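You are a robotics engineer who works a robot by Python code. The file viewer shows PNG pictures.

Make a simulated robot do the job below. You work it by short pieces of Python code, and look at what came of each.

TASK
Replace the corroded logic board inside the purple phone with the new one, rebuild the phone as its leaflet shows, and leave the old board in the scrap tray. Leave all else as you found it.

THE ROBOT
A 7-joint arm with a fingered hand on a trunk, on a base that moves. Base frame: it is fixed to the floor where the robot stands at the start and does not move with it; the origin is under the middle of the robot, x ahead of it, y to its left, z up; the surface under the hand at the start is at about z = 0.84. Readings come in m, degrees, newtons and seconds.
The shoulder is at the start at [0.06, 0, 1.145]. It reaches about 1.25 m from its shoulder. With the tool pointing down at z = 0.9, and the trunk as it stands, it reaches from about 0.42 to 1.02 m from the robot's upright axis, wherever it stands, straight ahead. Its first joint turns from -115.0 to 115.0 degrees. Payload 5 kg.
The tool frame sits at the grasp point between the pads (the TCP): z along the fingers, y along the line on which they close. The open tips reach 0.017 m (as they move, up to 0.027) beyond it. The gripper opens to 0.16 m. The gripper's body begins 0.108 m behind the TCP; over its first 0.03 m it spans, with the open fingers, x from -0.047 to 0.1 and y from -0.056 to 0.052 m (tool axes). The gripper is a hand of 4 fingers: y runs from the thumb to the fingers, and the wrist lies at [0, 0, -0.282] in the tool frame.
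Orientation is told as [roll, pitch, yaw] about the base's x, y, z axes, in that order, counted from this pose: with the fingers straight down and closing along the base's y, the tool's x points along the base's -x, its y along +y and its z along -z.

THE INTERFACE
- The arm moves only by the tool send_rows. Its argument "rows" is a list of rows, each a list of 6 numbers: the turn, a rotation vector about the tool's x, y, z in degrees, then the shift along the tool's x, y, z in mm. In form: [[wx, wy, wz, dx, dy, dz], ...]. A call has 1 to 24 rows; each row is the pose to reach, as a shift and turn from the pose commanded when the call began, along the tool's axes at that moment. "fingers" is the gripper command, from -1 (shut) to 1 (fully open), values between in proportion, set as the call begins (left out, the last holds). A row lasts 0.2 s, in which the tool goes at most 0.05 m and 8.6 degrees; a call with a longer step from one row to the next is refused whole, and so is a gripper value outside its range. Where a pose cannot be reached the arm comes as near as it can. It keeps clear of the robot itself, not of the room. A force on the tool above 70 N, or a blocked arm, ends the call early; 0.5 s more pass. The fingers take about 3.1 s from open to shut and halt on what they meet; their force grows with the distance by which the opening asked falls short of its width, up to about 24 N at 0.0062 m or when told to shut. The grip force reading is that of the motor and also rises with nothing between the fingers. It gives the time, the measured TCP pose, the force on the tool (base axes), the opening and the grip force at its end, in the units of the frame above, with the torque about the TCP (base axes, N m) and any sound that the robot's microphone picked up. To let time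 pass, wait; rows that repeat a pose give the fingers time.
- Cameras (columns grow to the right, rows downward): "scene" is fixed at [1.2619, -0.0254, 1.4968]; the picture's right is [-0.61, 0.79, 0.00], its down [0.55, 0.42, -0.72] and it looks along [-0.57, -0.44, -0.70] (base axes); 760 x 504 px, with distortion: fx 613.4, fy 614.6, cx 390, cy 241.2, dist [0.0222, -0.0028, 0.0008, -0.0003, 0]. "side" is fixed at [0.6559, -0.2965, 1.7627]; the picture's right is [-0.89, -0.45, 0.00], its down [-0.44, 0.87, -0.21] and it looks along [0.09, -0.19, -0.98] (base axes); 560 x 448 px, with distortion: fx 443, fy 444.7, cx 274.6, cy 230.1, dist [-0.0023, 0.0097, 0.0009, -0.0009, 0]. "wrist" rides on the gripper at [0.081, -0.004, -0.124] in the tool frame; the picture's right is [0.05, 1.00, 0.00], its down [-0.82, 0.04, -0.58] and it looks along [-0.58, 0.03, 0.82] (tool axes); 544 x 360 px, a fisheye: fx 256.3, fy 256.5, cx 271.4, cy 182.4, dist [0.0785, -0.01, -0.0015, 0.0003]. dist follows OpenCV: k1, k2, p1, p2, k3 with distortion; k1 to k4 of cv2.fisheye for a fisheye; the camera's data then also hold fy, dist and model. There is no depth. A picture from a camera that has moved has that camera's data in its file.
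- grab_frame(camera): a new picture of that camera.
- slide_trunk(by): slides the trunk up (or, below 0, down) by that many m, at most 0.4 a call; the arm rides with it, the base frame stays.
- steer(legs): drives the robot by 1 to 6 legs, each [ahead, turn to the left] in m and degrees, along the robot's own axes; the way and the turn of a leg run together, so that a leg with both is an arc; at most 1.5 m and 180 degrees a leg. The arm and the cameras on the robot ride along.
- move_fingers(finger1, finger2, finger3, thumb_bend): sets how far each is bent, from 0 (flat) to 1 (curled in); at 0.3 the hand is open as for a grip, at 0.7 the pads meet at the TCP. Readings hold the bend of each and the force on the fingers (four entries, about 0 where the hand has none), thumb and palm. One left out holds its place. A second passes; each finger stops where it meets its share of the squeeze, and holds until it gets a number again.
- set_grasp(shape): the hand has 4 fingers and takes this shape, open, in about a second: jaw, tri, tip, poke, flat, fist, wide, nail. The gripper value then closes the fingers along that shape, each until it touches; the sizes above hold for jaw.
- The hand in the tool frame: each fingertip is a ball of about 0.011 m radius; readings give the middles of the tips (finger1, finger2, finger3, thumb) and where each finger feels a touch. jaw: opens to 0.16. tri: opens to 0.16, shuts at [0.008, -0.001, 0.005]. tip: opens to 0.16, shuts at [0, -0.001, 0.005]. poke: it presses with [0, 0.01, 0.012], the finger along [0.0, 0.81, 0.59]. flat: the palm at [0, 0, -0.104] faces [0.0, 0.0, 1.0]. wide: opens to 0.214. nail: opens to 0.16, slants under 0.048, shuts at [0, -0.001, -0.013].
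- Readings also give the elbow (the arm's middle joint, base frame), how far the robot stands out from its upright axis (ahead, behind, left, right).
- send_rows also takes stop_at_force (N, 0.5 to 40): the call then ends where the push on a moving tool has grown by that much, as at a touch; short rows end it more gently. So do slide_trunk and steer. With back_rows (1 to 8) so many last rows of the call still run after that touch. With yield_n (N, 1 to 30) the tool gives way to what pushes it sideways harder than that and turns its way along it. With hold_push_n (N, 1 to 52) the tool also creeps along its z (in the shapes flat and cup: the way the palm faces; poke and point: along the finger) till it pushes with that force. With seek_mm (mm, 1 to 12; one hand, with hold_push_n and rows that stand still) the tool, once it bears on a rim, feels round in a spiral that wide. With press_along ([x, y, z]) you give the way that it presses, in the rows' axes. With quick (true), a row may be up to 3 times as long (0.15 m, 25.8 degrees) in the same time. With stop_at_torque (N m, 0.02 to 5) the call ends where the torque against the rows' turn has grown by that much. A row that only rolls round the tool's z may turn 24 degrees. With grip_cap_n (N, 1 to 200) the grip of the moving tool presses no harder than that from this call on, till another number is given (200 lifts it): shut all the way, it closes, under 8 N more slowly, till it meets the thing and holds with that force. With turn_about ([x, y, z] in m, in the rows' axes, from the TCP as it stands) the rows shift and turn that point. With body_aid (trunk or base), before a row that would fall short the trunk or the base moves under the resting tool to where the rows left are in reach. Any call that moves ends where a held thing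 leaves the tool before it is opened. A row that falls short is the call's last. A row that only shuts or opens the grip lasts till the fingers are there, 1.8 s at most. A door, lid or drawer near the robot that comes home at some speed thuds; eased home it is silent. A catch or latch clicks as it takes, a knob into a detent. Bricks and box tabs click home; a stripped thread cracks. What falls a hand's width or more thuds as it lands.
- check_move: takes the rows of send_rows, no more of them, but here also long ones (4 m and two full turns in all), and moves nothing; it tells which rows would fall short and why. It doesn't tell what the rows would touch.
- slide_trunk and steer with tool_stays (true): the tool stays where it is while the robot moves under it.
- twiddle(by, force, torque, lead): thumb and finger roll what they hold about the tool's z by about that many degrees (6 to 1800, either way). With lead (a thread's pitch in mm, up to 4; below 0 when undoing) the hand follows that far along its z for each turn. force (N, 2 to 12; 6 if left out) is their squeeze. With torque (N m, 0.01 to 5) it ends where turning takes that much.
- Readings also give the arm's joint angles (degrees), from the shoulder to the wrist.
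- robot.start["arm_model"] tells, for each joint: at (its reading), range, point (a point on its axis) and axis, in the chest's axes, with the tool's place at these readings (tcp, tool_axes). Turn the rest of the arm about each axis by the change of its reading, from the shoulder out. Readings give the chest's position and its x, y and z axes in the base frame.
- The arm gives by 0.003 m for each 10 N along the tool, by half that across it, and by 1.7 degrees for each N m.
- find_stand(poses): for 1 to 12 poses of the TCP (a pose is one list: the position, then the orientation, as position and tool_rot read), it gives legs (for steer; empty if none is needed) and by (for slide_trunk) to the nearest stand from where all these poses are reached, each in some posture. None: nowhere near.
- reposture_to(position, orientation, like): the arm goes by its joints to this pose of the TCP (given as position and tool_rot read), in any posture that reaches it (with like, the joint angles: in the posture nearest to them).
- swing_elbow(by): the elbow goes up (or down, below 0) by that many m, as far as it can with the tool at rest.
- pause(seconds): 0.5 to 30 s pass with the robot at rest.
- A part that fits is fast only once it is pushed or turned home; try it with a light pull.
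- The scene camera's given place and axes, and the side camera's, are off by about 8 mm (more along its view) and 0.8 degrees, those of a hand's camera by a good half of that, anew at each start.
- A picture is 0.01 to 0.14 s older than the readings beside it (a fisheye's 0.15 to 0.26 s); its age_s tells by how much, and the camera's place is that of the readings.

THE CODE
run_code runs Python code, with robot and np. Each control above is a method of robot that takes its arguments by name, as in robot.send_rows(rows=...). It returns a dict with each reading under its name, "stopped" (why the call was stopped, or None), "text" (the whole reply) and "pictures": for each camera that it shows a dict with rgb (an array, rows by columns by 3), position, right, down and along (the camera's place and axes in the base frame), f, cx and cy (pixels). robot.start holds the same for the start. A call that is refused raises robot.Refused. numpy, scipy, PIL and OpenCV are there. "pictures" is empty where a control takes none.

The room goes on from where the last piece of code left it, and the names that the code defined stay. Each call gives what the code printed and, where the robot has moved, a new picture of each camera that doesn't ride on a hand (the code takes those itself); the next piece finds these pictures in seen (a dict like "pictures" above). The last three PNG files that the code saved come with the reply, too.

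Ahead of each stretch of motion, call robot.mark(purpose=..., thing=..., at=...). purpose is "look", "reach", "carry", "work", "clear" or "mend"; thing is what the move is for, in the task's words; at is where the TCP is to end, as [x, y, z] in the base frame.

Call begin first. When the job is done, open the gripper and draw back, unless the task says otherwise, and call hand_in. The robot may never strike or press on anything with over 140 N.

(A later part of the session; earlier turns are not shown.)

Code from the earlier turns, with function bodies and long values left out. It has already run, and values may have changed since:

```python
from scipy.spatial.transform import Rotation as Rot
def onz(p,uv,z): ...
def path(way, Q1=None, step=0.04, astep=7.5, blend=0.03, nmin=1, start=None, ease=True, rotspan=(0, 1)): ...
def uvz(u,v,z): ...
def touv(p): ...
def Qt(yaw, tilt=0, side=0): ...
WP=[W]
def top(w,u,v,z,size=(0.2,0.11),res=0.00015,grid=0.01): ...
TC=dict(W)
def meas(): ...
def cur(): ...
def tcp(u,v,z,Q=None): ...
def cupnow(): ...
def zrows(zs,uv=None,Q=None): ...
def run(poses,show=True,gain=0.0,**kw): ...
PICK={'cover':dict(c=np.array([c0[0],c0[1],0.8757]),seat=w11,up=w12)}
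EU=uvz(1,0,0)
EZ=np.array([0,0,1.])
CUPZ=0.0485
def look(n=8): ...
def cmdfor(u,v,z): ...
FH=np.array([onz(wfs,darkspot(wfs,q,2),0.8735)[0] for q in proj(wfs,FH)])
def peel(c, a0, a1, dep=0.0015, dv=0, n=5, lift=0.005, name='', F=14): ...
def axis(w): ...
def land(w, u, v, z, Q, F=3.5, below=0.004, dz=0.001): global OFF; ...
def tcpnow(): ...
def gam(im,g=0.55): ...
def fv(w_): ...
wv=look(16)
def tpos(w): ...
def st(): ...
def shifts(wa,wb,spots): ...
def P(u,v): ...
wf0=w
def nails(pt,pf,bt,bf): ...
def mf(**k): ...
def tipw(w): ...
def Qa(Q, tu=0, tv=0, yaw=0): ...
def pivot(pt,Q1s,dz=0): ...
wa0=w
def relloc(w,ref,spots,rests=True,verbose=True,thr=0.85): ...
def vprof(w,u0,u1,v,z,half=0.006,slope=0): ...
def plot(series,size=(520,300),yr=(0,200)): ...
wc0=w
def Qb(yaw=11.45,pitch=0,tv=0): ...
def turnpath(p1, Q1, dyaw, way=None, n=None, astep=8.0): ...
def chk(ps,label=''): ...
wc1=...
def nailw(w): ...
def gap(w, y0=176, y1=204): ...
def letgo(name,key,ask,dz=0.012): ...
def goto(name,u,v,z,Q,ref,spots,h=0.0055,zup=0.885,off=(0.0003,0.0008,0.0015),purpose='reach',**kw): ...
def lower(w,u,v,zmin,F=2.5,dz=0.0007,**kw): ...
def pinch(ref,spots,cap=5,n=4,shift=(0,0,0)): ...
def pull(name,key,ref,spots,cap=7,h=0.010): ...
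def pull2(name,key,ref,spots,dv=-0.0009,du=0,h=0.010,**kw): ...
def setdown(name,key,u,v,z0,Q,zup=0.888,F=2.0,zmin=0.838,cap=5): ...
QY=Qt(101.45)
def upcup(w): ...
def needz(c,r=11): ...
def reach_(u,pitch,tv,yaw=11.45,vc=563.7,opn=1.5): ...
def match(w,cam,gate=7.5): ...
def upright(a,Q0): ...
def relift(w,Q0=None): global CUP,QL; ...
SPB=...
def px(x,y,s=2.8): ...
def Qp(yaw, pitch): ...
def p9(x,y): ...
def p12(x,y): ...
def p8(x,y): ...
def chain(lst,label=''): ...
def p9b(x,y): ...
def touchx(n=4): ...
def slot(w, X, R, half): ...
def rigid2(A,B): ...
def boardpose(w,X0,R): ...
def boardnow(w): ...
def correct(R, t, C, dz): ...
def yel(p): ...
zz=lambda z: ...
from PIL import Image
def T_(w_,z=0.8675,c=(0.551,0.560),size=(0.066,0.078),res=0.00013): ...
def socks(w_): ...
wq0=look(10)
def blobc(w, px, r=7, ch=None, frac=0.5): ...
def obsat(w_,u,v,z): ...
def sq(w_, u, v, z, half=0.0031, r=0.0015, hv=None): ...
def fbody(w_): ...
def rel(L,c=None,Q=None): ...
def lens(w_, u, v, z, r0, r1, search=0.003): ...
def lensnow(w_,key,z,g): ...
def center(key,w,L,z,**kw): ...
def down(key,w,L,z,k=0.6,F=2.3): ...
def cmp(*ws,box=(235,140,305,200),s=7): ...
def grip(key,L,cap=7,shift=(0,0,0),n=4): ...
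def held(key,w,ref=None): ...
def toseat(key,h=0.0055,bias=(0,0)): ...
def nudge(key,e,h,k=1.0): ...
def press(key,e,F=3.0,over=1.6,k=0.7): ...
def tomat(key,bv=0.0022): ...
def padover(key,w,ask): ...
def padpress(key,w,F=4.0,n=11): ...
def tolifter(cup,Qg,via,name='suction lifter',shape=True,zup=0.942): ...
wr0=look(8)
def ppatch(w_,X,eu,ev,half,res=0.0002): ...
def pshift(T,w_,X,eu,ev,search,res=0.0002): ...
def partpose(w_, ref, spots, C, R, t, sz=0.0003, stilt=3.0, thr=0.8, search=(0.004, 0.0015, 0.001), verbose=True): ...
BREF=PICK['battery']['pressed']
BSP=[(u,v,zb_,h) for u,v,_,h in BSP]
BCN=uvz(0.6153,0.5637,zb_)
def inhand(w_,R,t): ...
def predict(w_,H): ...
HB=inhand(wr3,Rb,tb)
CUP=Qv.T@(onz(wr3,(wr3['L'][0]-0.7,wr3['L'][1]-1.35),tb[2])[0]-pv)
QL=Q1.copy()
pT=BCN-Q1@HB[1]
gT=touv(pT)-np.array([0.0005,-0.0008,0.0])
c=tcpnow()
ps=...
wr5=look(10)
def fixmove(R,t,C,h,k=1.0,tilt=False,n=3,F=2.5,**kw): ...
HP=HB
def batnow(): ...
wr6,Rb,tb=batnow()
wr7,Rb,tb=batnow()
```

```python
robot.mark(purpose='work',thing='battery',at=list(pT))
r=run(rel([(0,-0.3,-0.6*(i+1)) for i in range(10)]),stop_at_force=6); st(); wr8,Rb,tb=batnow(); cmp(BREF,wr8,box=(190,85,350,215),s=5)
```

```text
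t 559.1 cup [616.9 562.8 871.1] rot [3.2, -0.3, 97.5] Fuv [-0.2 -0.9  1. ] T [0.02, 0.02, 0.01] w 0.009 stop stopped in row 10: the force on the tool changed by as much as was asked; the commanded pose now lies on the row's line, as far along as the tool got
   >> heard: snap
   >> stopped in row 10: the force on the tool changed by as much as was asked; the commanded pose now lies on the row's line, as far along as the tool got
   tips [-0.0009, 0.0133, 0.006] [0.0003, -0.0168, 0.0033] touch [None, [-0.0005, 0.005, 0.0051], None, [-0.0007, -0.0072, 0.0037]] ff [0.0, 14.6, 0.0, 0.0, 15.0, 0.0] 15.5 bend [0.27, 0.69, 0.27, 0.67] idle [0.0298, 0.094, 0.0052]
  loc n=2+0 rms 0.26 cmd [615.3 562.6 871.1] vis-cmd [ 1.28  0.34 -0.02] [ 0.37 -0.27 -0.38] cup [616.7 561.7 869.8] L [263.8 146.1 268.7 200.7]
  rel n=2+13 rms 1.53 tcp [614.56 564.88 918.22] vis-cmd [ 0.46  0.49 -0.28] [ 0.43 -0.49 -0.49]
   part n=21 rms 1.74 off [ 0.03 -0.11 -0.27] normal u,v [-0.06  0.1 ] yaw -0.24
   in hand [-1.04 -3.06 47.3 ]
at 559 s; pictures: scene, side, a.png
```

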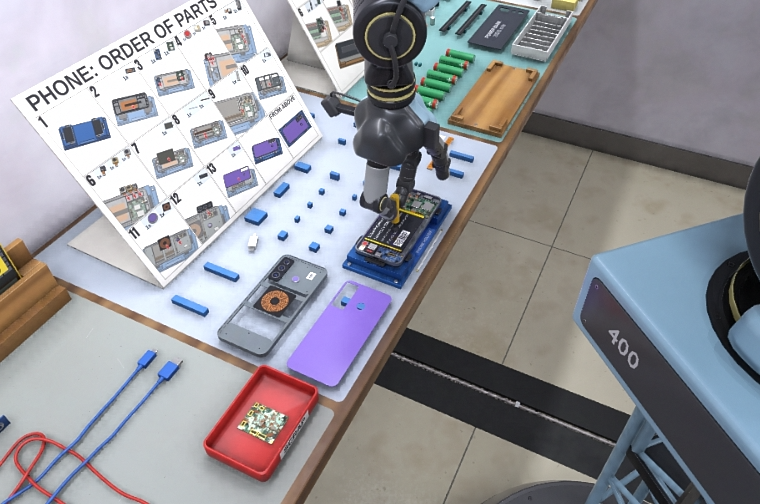

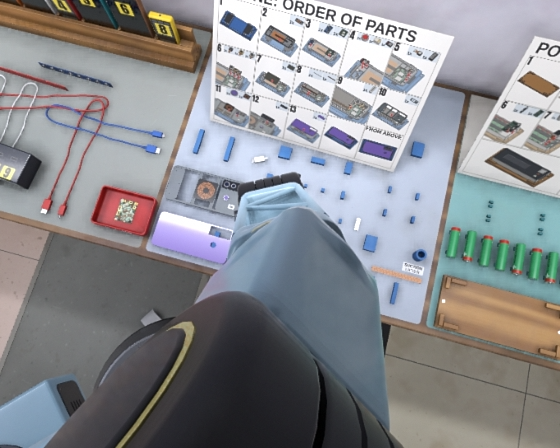

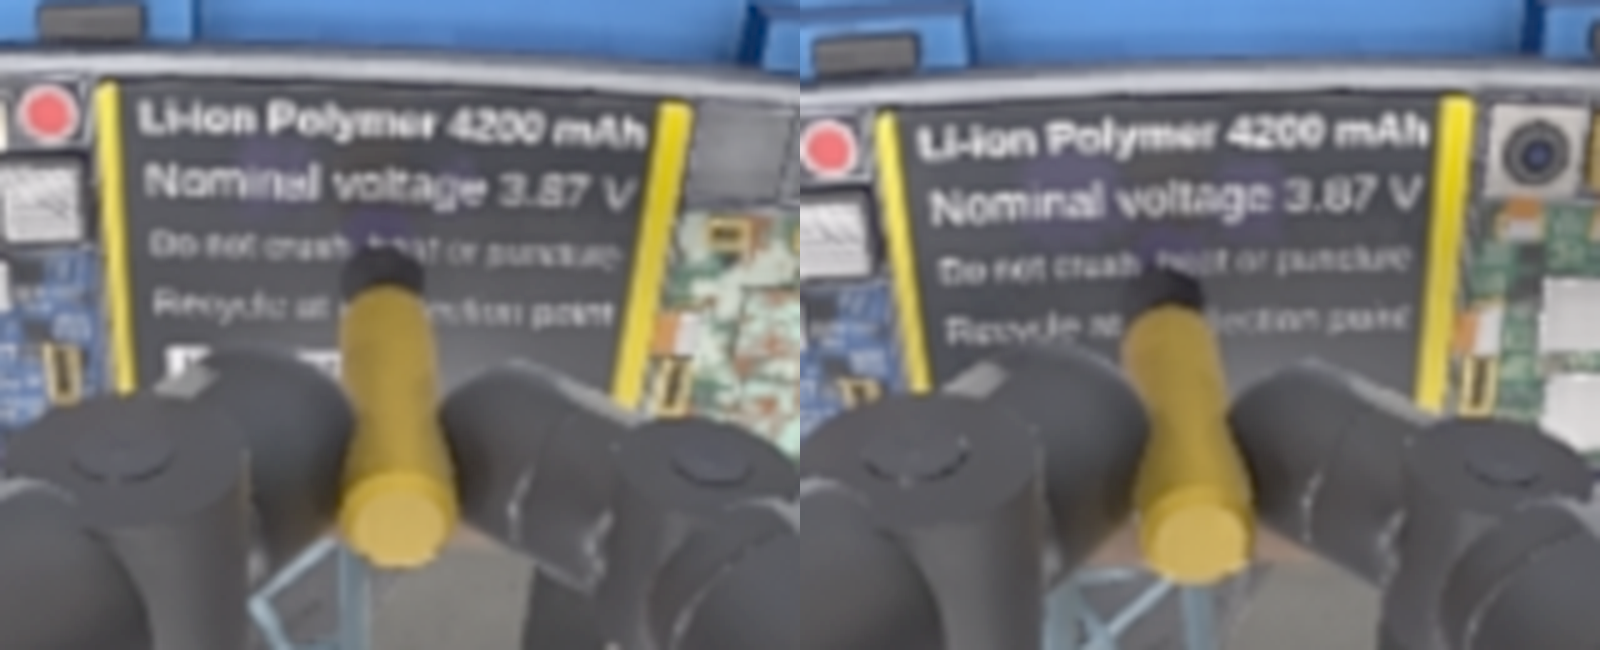

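```python
c=cupnow(); CB=c.copy()
r=run(zrows(c[2]+np.array([0.0006,0.0012,0.0012,0.0012,0.0012]))); wr9,Rb,tb=batnow()
for k in ['seat','up','hang','lean','restpic','left']:
    w_=PICK['frame'][k]
    print(k,type(w_), (tpos(w_)*1000).round(1) if isinstance(w_,dict) and 'vis' in w_ else w_, (w_['cup']*1000).round(1) if isinstance(w_,dict) and 'cup' in w_ else '')
print(PICK['frame']['c'],PICK['frame']['rest']); print(np.array([touv(x) for x in FH])*1000)
Image.fromarray(np.vstack([gam(top(wr0,0.805,0.660,0.8558,(0.19,0.09),0.00013),0.75),gam(top(PICK['frame']['seat'],0.602,0.561,0.8737,(0.19,0.09),0.00013),0.75)])).save('a.png')
Image.fromarray(np.hstack([np.array(Image.fromarray(PICK['frame'][k]['rgb']).crop((100,60,380,260)).resize((784,560),Image.LANCZOS)) for k in ('up','hang')])).save('b.png')
```

```text
t 560.1 cup [617.5 562.4 871.6] rot [3.2, -0.3, 97.5] Fuv [ 0.  -0.7 -2.9] T [0.04, 0.04, -0.02] w 0.0086 stop None
   >> mean force: [-0.55, 0.34, -2.89]
   meas-cmd [1.9 0.1 0.2]
  loc n=2+0 rms 0.43 cmd [615.3 562.6 872.3] vis-cmd [ 1.96 -0.15 -0.45] [ 0.33 -0.26 -0.04] cup [617.2 561.8 870.6] L [264.1 145.4 268.3 200.3]
  rel n=2+12 rms 1.77 tcp [615.21 564.19 918.52] vis-cmd [ 1.12 -0.19 -1.18] [ 0.24 -0.47 -0.11]
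   part n=21 rms 1.69 off [ 0.01 -0.15 -0.21] normal u,v [ 0.43 -0.01] yaw 0.11
   in hand [-0.5  -2.49 47.57]
seat <class 'dict'> [565.  567.5 921.1] [566.6 567.8 872.5]
up <class 'dict'> [565.3 566.9 926.8] [566.7 567.4 878.2]
hang <class 'dict'> [562.6 566.5 936.2] [567.1 567.  887.7]
lean <class 'int'> -2 
restpic <class 'dict'> [767.9 660.3 904.2] [769.9 660.2 855.8]
left <class 'dict'> [780.5 660.1 909.9] [769.4 659.9 862.2]
[0.568  0.5675 0.8746] [0.7731 0.6607 0.856 ]
[[528.4393 554.7016 873.5   ]
 [528.5883 532.7062 873.5   ]
 [568.5057 530.5557 873.5   ]
 [676.2133 586.7266 873.5   ]
 [676.3063 534.7295 873.5   ]
 [662.4571 560.7189 873.5   ]]
at 560 s; pictures: scene, side, a.png, b.png
```

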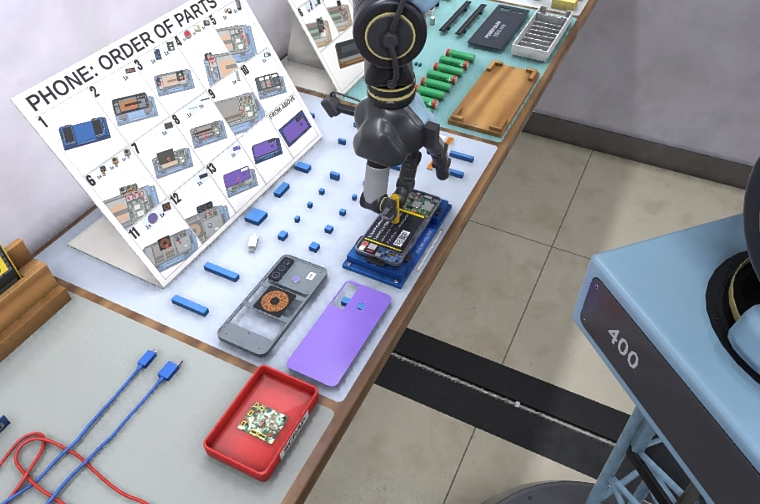

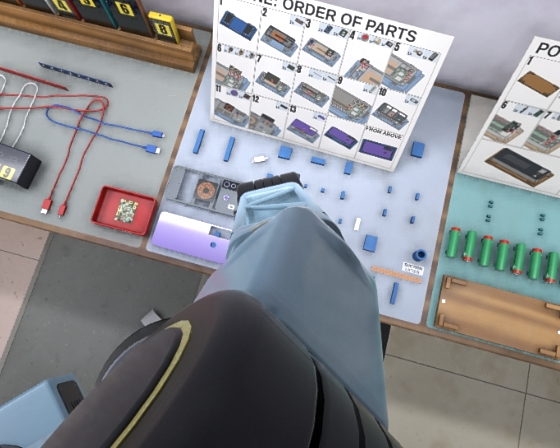

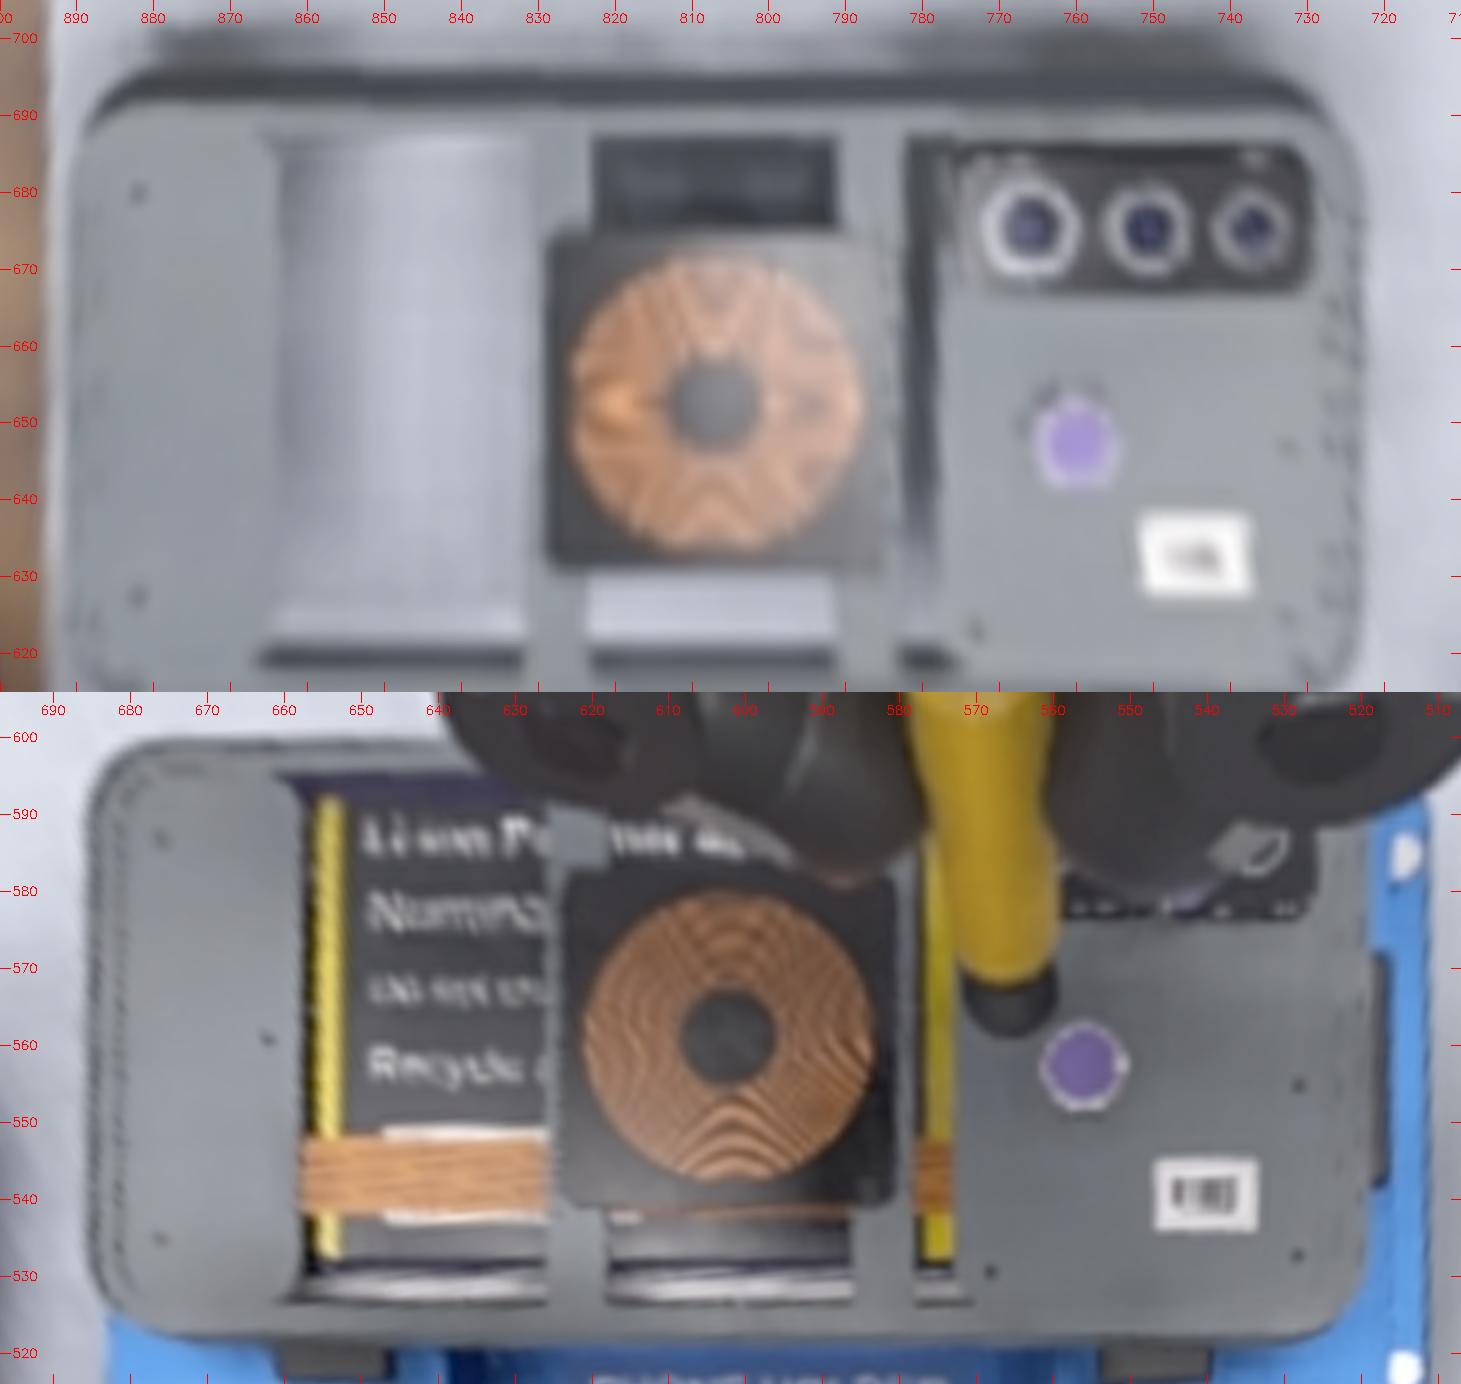

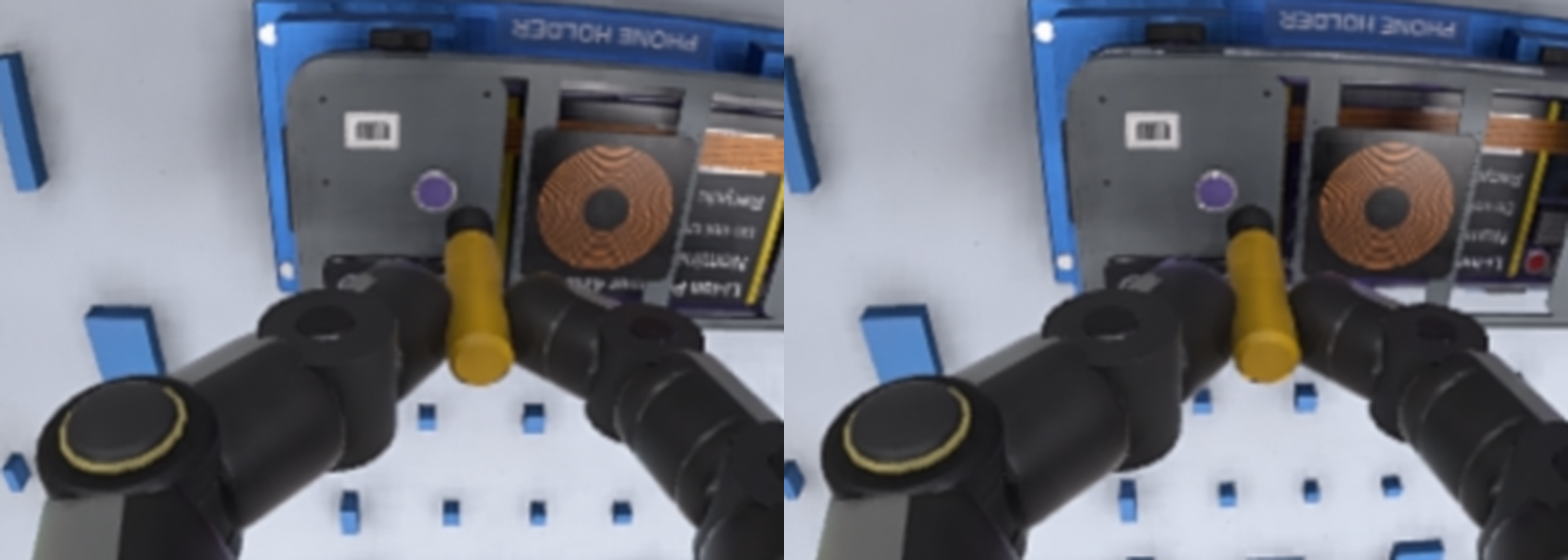

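```python
peel(CB+[0,0,0.0003],0,15,dep=0.0017,name='battery')
wr10=look(8); relloc(wr10,BREF,SPB[:-1]); partpose(wr10,BREF,BSP,BCN,np.eye(3),BCN.copy(),sz=0.002)
CUPZ_=CUPZ; print(CUPZ, axis(wr10)[0]); cmp(wr9,wr10,box=(190,85,350,215),s=5)
```

```text
t 561.9 cup [616.  560.1 871.7] rot [18.2, 0.9, 97.3] Fuv [0.2 0.  3.8] T [-0.01, 0.05, -0.01] w 0.0087 stop None
   meas-cmd [ 0.3 -2.4 -0.6]
t 562.8 cup [615.6 563.1 877.1] rot [18.3, 0.8, 97.2] Fuv [0.6 0.2 0.5] T [0.01, -0.02, -0.02] w 0.0087 stop None
   meas-cmd [ 0.2  0.7 -0.7]
[0.0, 15.0, 0.0, 0.0, 15.1, 0.0] [None, [-0.0001, 0.0059, 0.0046], None, [-0.0007, -0.0066, 0.0045]] [0.27, 0.69, 0.27, 0.67]
  loc n=1+0 rms 0.09 cmd [615.3 562.6 877.9] vis-cmd [-0.75  0.04 -0.75] [ 0.07 -0.08 -0.49] cup [614.  561.3 876. ] L [264.3 146.2 270.9 201.4]
  rel n=1+8 rms 3.95 tcp [626.47 564.75 925.43] vis-cmd [0.05 0.36 1.42] [-0.03 -0.65 -0.78]
   part n=21 rms 1.51 off [0.21 0.34 0.97] normal u,v [-0.48 -0.27] yaw -0.36
0.0485 [12.25 -2.44]
at 563 s; pictures: scene, side, a.png
```

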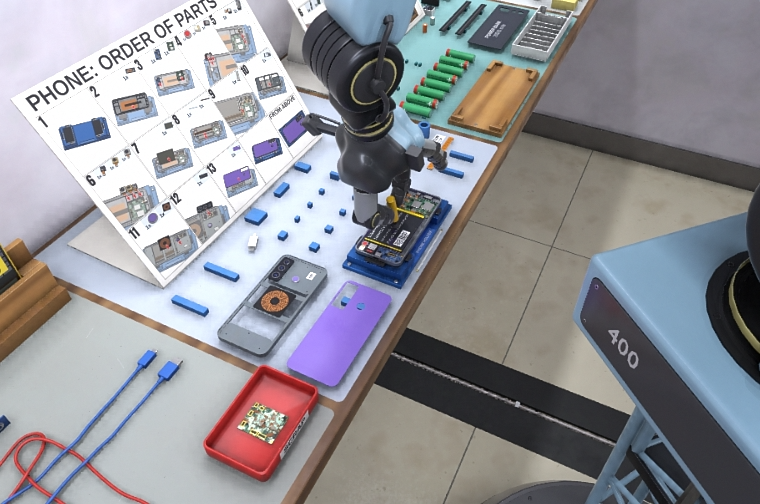

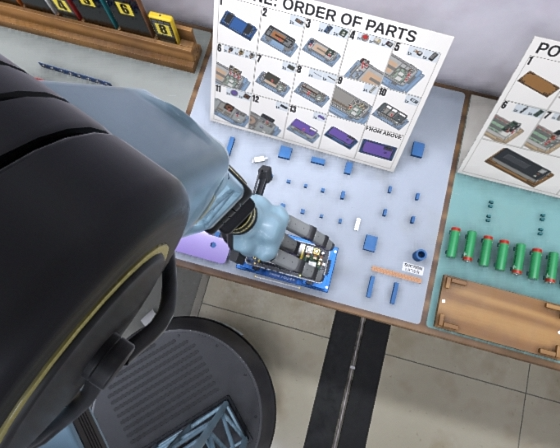

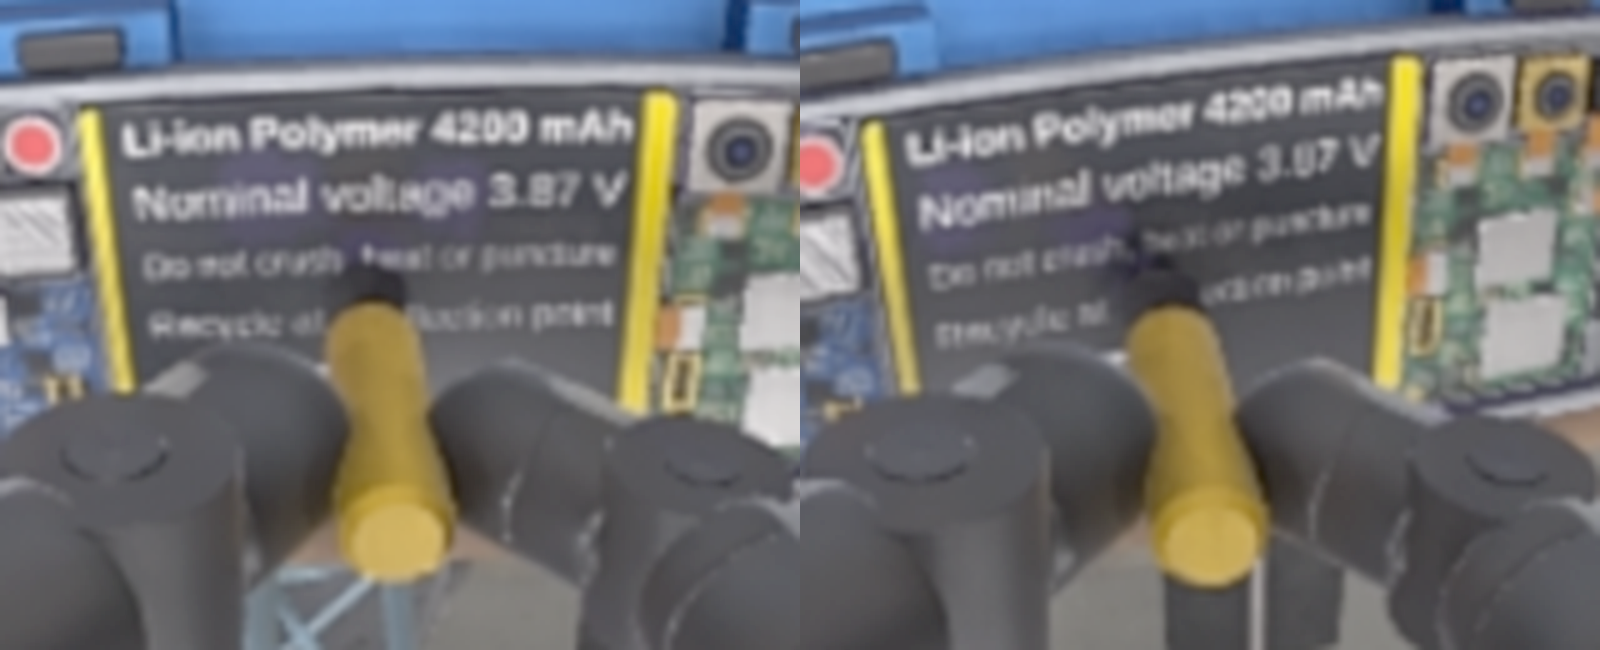

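```python
CUPZ=0.0473; wr10['cupt']=onz(TC,(wr10['L'][0]-0.7,wr10['L'][1]-1.35),CUPZ)[0]; relift(wr10); print(CUP*1000, Rot.from_matrix(QL@Qt(0).T).as_euler('xyz',degrees=True))
OFF=np.array([0.0010,0.0004,0.0006]); c=cupnow(); g=cmdfor(0.7700,0.6598,0.8558)
way=[tcp(c[0]+0.004,c[1]+0.002,0.892),tcp(g[0]-0.012,g[1]-0.008,0.890),tcp(g[0],g[1],0.870),tcp(g[0],g[1],0.8615)]
ps=path(way,QL,step=0.035,blend=0.018,rotspan=(0,0.7)); chk(ps)
robot.mark(purpose='carry',thing='suction lifter',at=list(tcp(*g))); run(ps+ps[-1:])
wt2=look(10); print(axis(wt2)[0])
Image.fromarray(gam(top(wt2,0.775,0.660,0.8558,(0.11,0.07),0.00009),0.75)).save('a.png')
```

```text
cup [615.71 562.19 879.22] cmd [615.12 561.85 877.93]
[-2.597  -3.6771 47.3   ] [  5.595   -0.3858 101.4312]
 every row is in reach
t 565.4 cup [770.5 658.1 861.3] rot [5.3, -0.6, 101.3] Fuv [1.  0.2 0.4] T [0.0, 0.0, -0.03] w 0.0087 stop None
   meas-cmd [ 1.3 -1.2 -0.2]
  loc n=12+0 rms 1.86 cmd [769.  659.4 861.5] vis-cmd [ 2.92 -0.06  1.06] [ 0.18 -0.04 -0.25] cup [771.8 659.3 862.6] L [264.4 146.2 270.8 200.8]
[ 0.13 -1.  ]
at 565 s; pictures: scene, side, a.png
```

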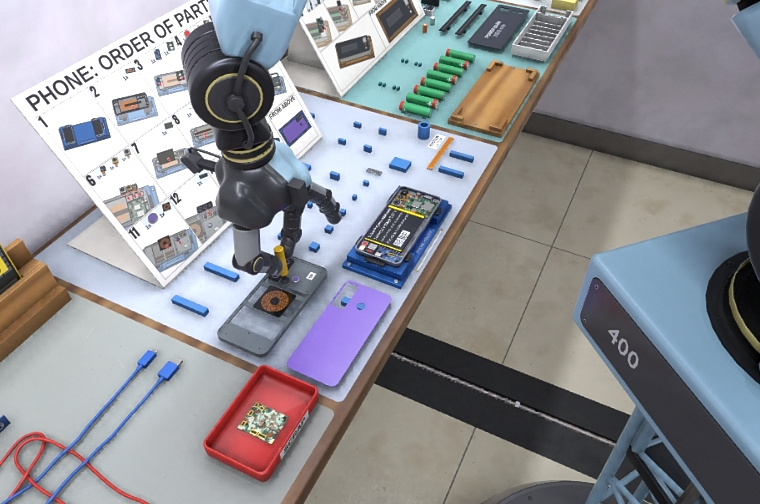

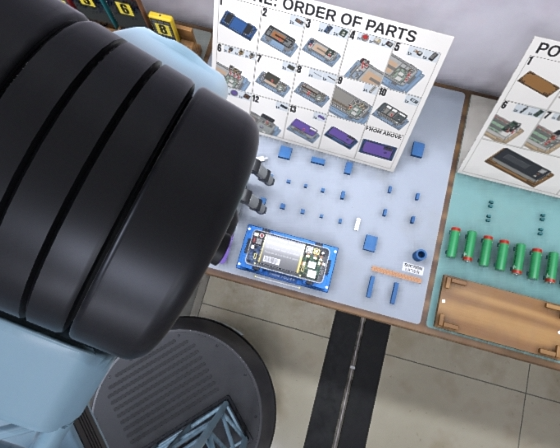

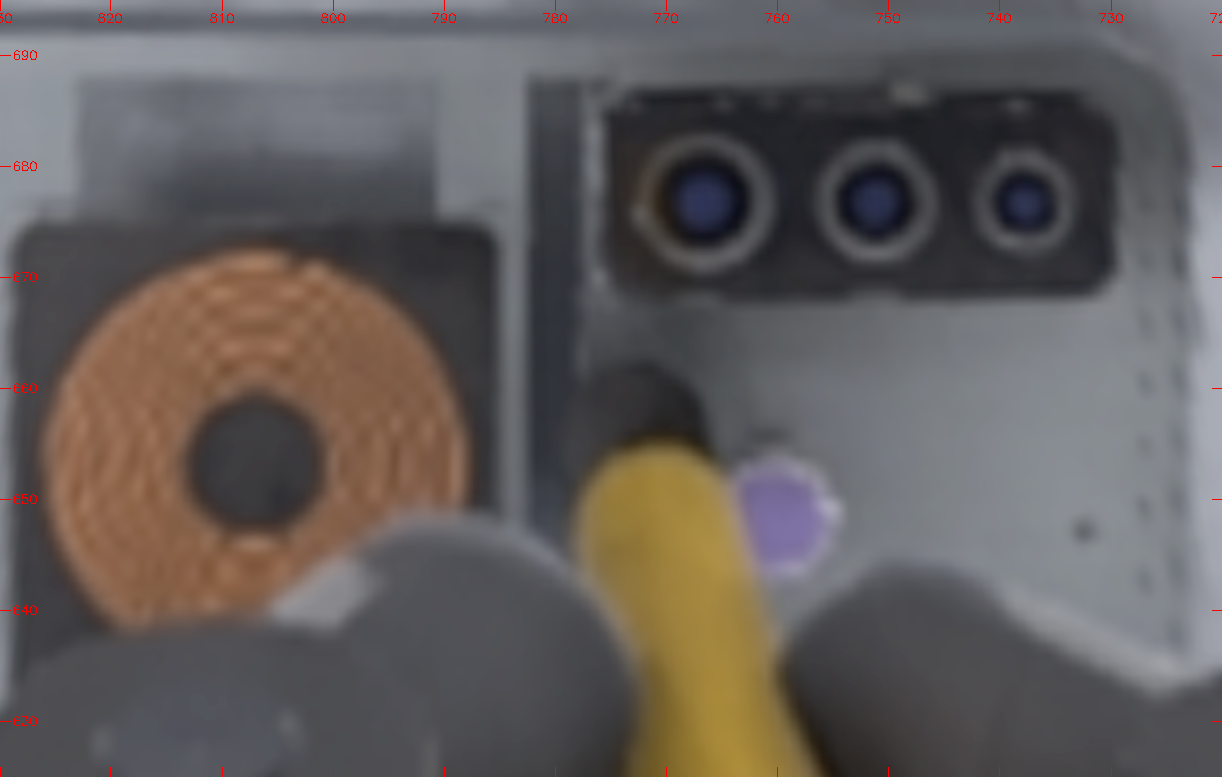

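```python
r=land(wt2,0.7709,0.6594,0.8558,QL,F=3.2,below=0.004,dz=0.001); st()
wt3=look(10); print(axis(wt3)[0])
Image.fromarray(gam(top(wt3,0.775,0.660,0.8558,(0.11,0.07),0.00009),0.75)).save('a.png')
```

```text
t 567.5 cup [770.7 658.2 856.2] rot [5.3, -0.6, 101.3] Fuv [1.2 0.7 1.2] T [0.0, -0.06, 0.01] w 0.0087 stop stopped in row 8: the force on the tool changed by as much as was asked; the commanded pose now lies on the row's line, as far along as the tool got
   >> stopped in row 8: the force on the tool changed by as much as was asked; the commanded pose now lies on the row's line, as far along as the tool got
   tips [0.0008, 0.0137, 0.0055] [-0.0004, -0.0167, 0.0031] touch [None, [-0.0004, 0.0062, 0.0045], None, [0.0001, -0.0065, 0.0047]] ff [0.0, 15.3, 0.0, 0.0, 15.5, 0.0] 15.9 bend [0.27, 0.69, 0.27, 0.67] idle [0.0298, 0.094, 0.0052]
  loc n=13+0 rms 7.19 cmd [768.1 659.5 856.2] vis-cmd [2.32 0.78 0.77] [ 0.17 -0.13 -0.24] cup [770.6 660.4 856.9] L [264.  146.  270.8 200.9]
[-0.3  -1.25]
at 568 s; pictures: scene, side, a.png
```

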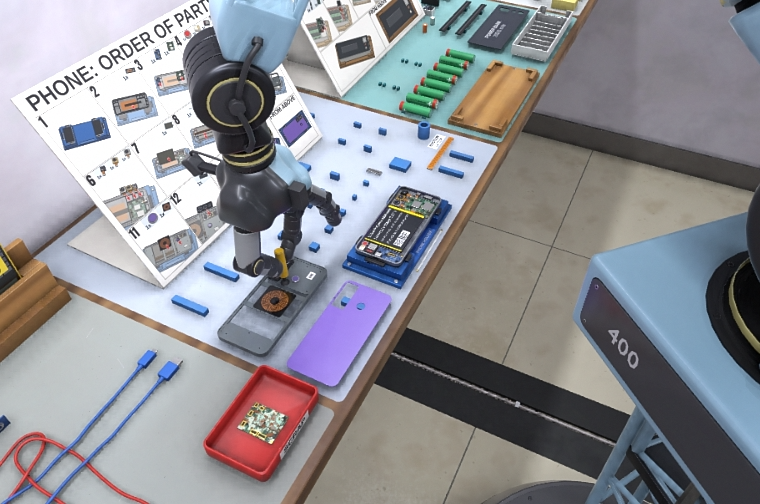

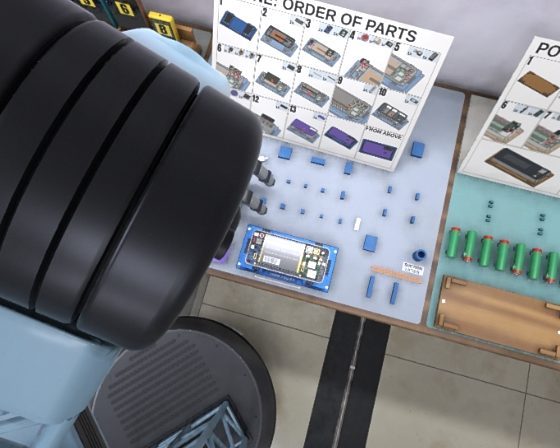

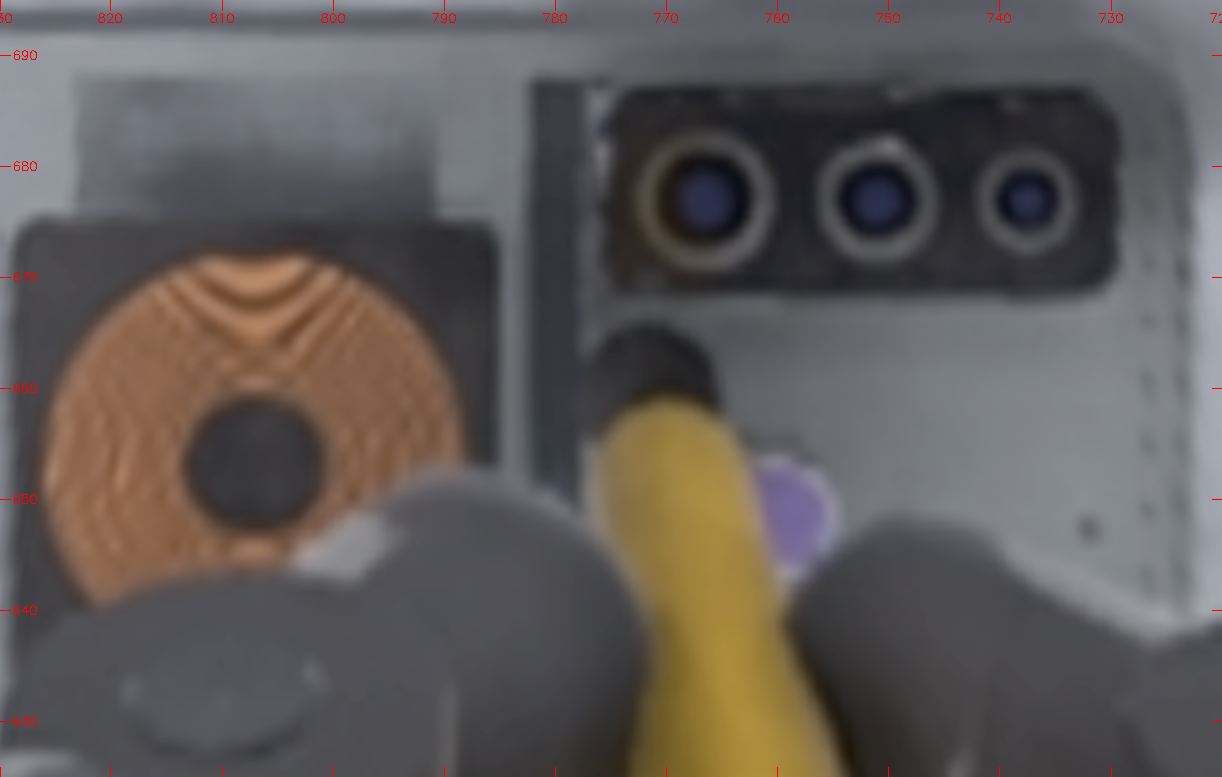

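```python
c=cupnow()
r=run(zrows(c[2]+np.array([-0.0008,-0.0012,-0.0004,0.0]))); PARK=dict(pic=wt3,cmd=cur(),CUP=CUP.copy(),QL=QL.copy())
p,Q=cur(); robot.mark(purpose='clear',thing='suction lifter',at=list(p+EZ*0.036))
r=run([(p,Q)]*2+[(p+EZ*z,Q) for z in (0.003,0.012,0.024,0.033,0.036)],fingers=fv(0.032),grip_cap_n=200)
HELD=False; CUP=np.zeros(3)
wt4=look(10); Image.fromarray(wt4['rgb']).resize((1632,1080),Image.LANCZOS).save('a.png')
```

```text
t 568.7 cup [769.6 658.  855.8] rot [5.3, -0.6, 101.3] Fuv [-0.4 -0.1  0.4] T [0.01, -0.04, 0.0] w 0.0087 stop None
   meas-cmd [ 1.3 -1.3 -0.4]
t 571.6 cup [769.8 658.4 890.3] rot [5.4, -0.5, 101.3] Fuv [-0.4  0.2  0.9] T [-0.01, 0.01, -0.01] w 0.0325 stop None
   meas-cmd [ 1.5 -1.  -1.9]
  loc n=12+0 rms 1.61 cmd [769.  662.4 939.6] vis-cmd [ 1.21  0.54 -1.29] [ 0.19 -0.04 -0.2 ]
at 572 s; pictures: scene, side, a.png
```

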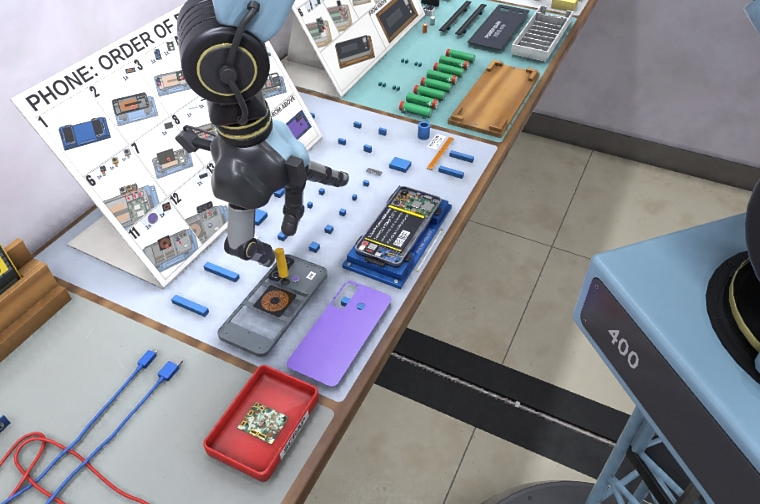

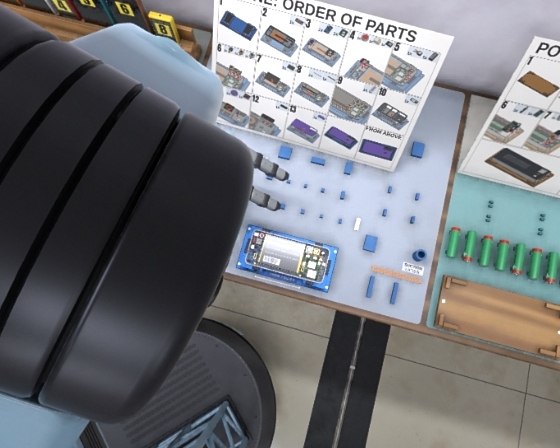

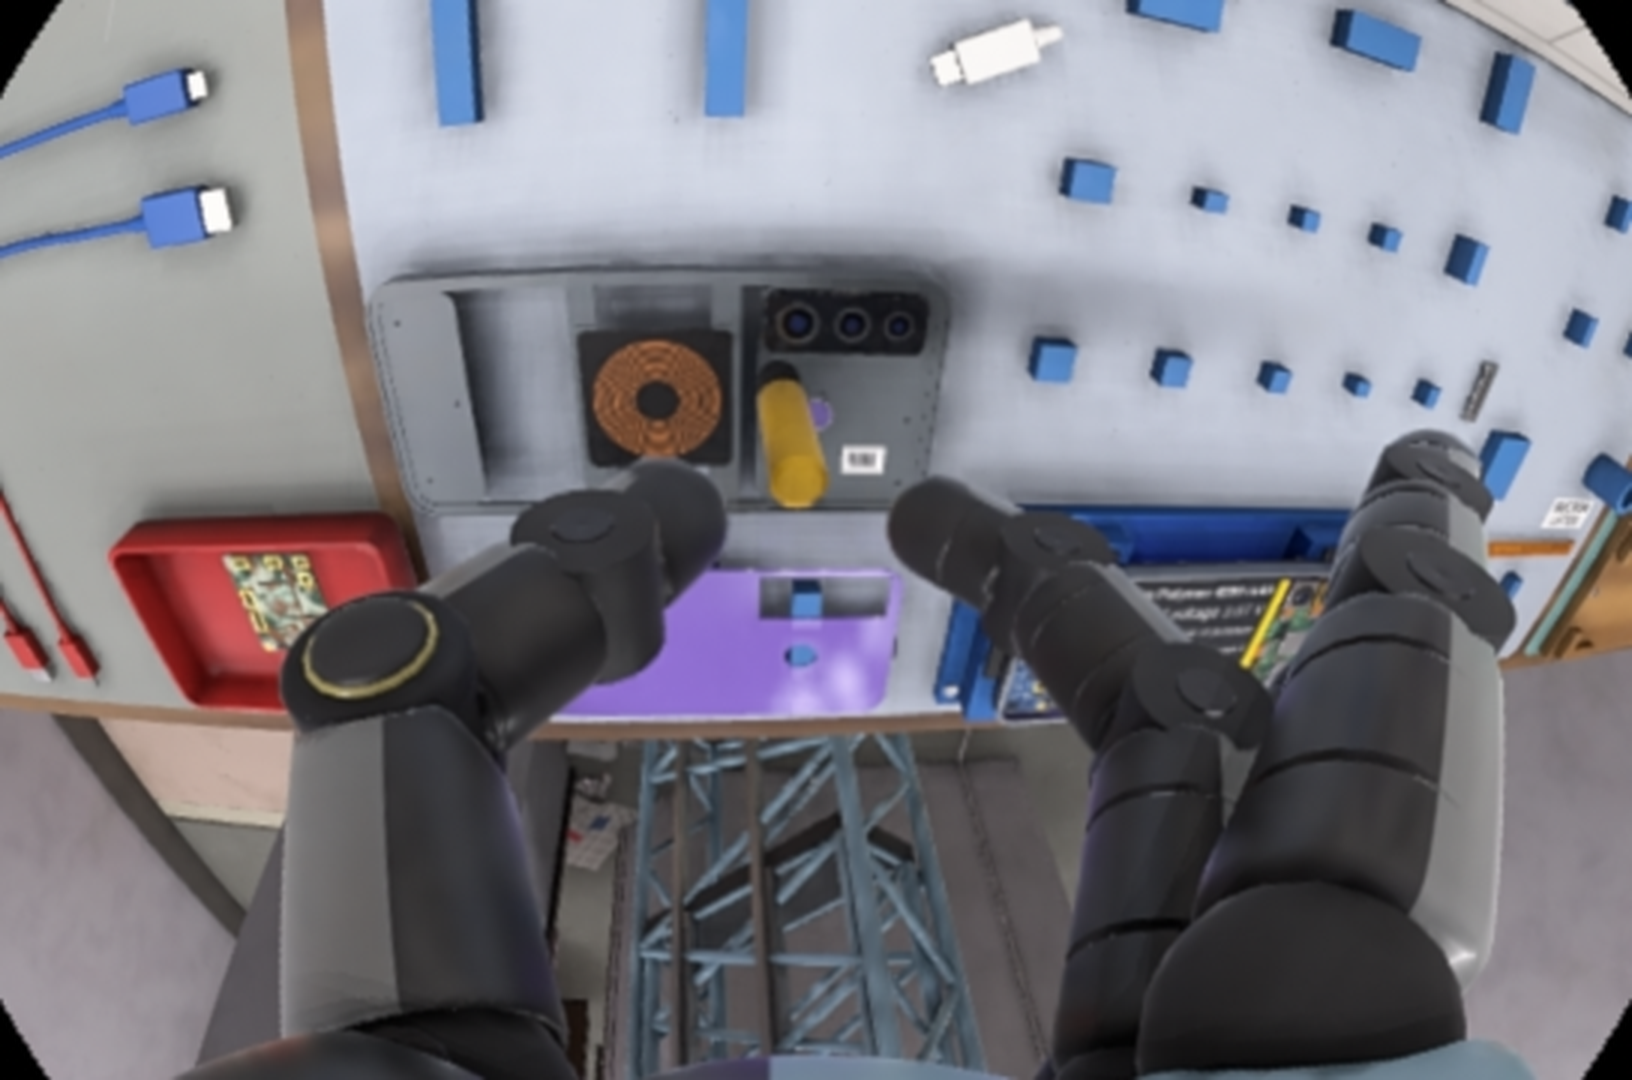

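```python
ims=[]
for w_ in (wf0,wa0,PICK['antenna']['hover'],PICK['antenna']['seat']):
    print((touv(w_['position'])*1000).round(0),(tpos(w_)*1000).round(1)); ims.append(gam(top(w_,0.615,0.531,0.8694,(0.125,0.024),0.00008),0.7))
Image.fromarray(np.vstack(ims)).save('a.png')
ims=[]
for w_ in (WP[135],wq0,wc0,wv,wc1):
    print((touv(w_['position'])*1000).round(0)); ims.append(gam(top(w_,0.61,0.507,0.8425,(0.125,0.020),0.00008),0.7))
Image.fromarray(np.vstack(ims)).save('b.png')
print(PICK['antenna']['touch'],PICK['antenna']['tips'])
```

```text
[ 615.  459. 1024.] [618.1 544.4 898.5]
[ 593.  430. 1009.] [593.9 532.4 896.2]
[ 593.  430. 1009.] [593.9 532.4 896.2]
[ 593.  430. 1001.] [591.6 532.  888.3]
[506. 569. 990.]
[506. 571. 987.]
[ 646.  583. 1004.]
[ 653.  548. 1014.]
[ 477.  576. 1005.]
None [[0.0297, 0.1251, -0.015], [0.0005, 0.0729, 0.0056], [-0.0297, 0.1233, -0.0147], [-0.0005, -0.0154, 0.0045]]
at 572 s; pictures: a.png, b.png
```

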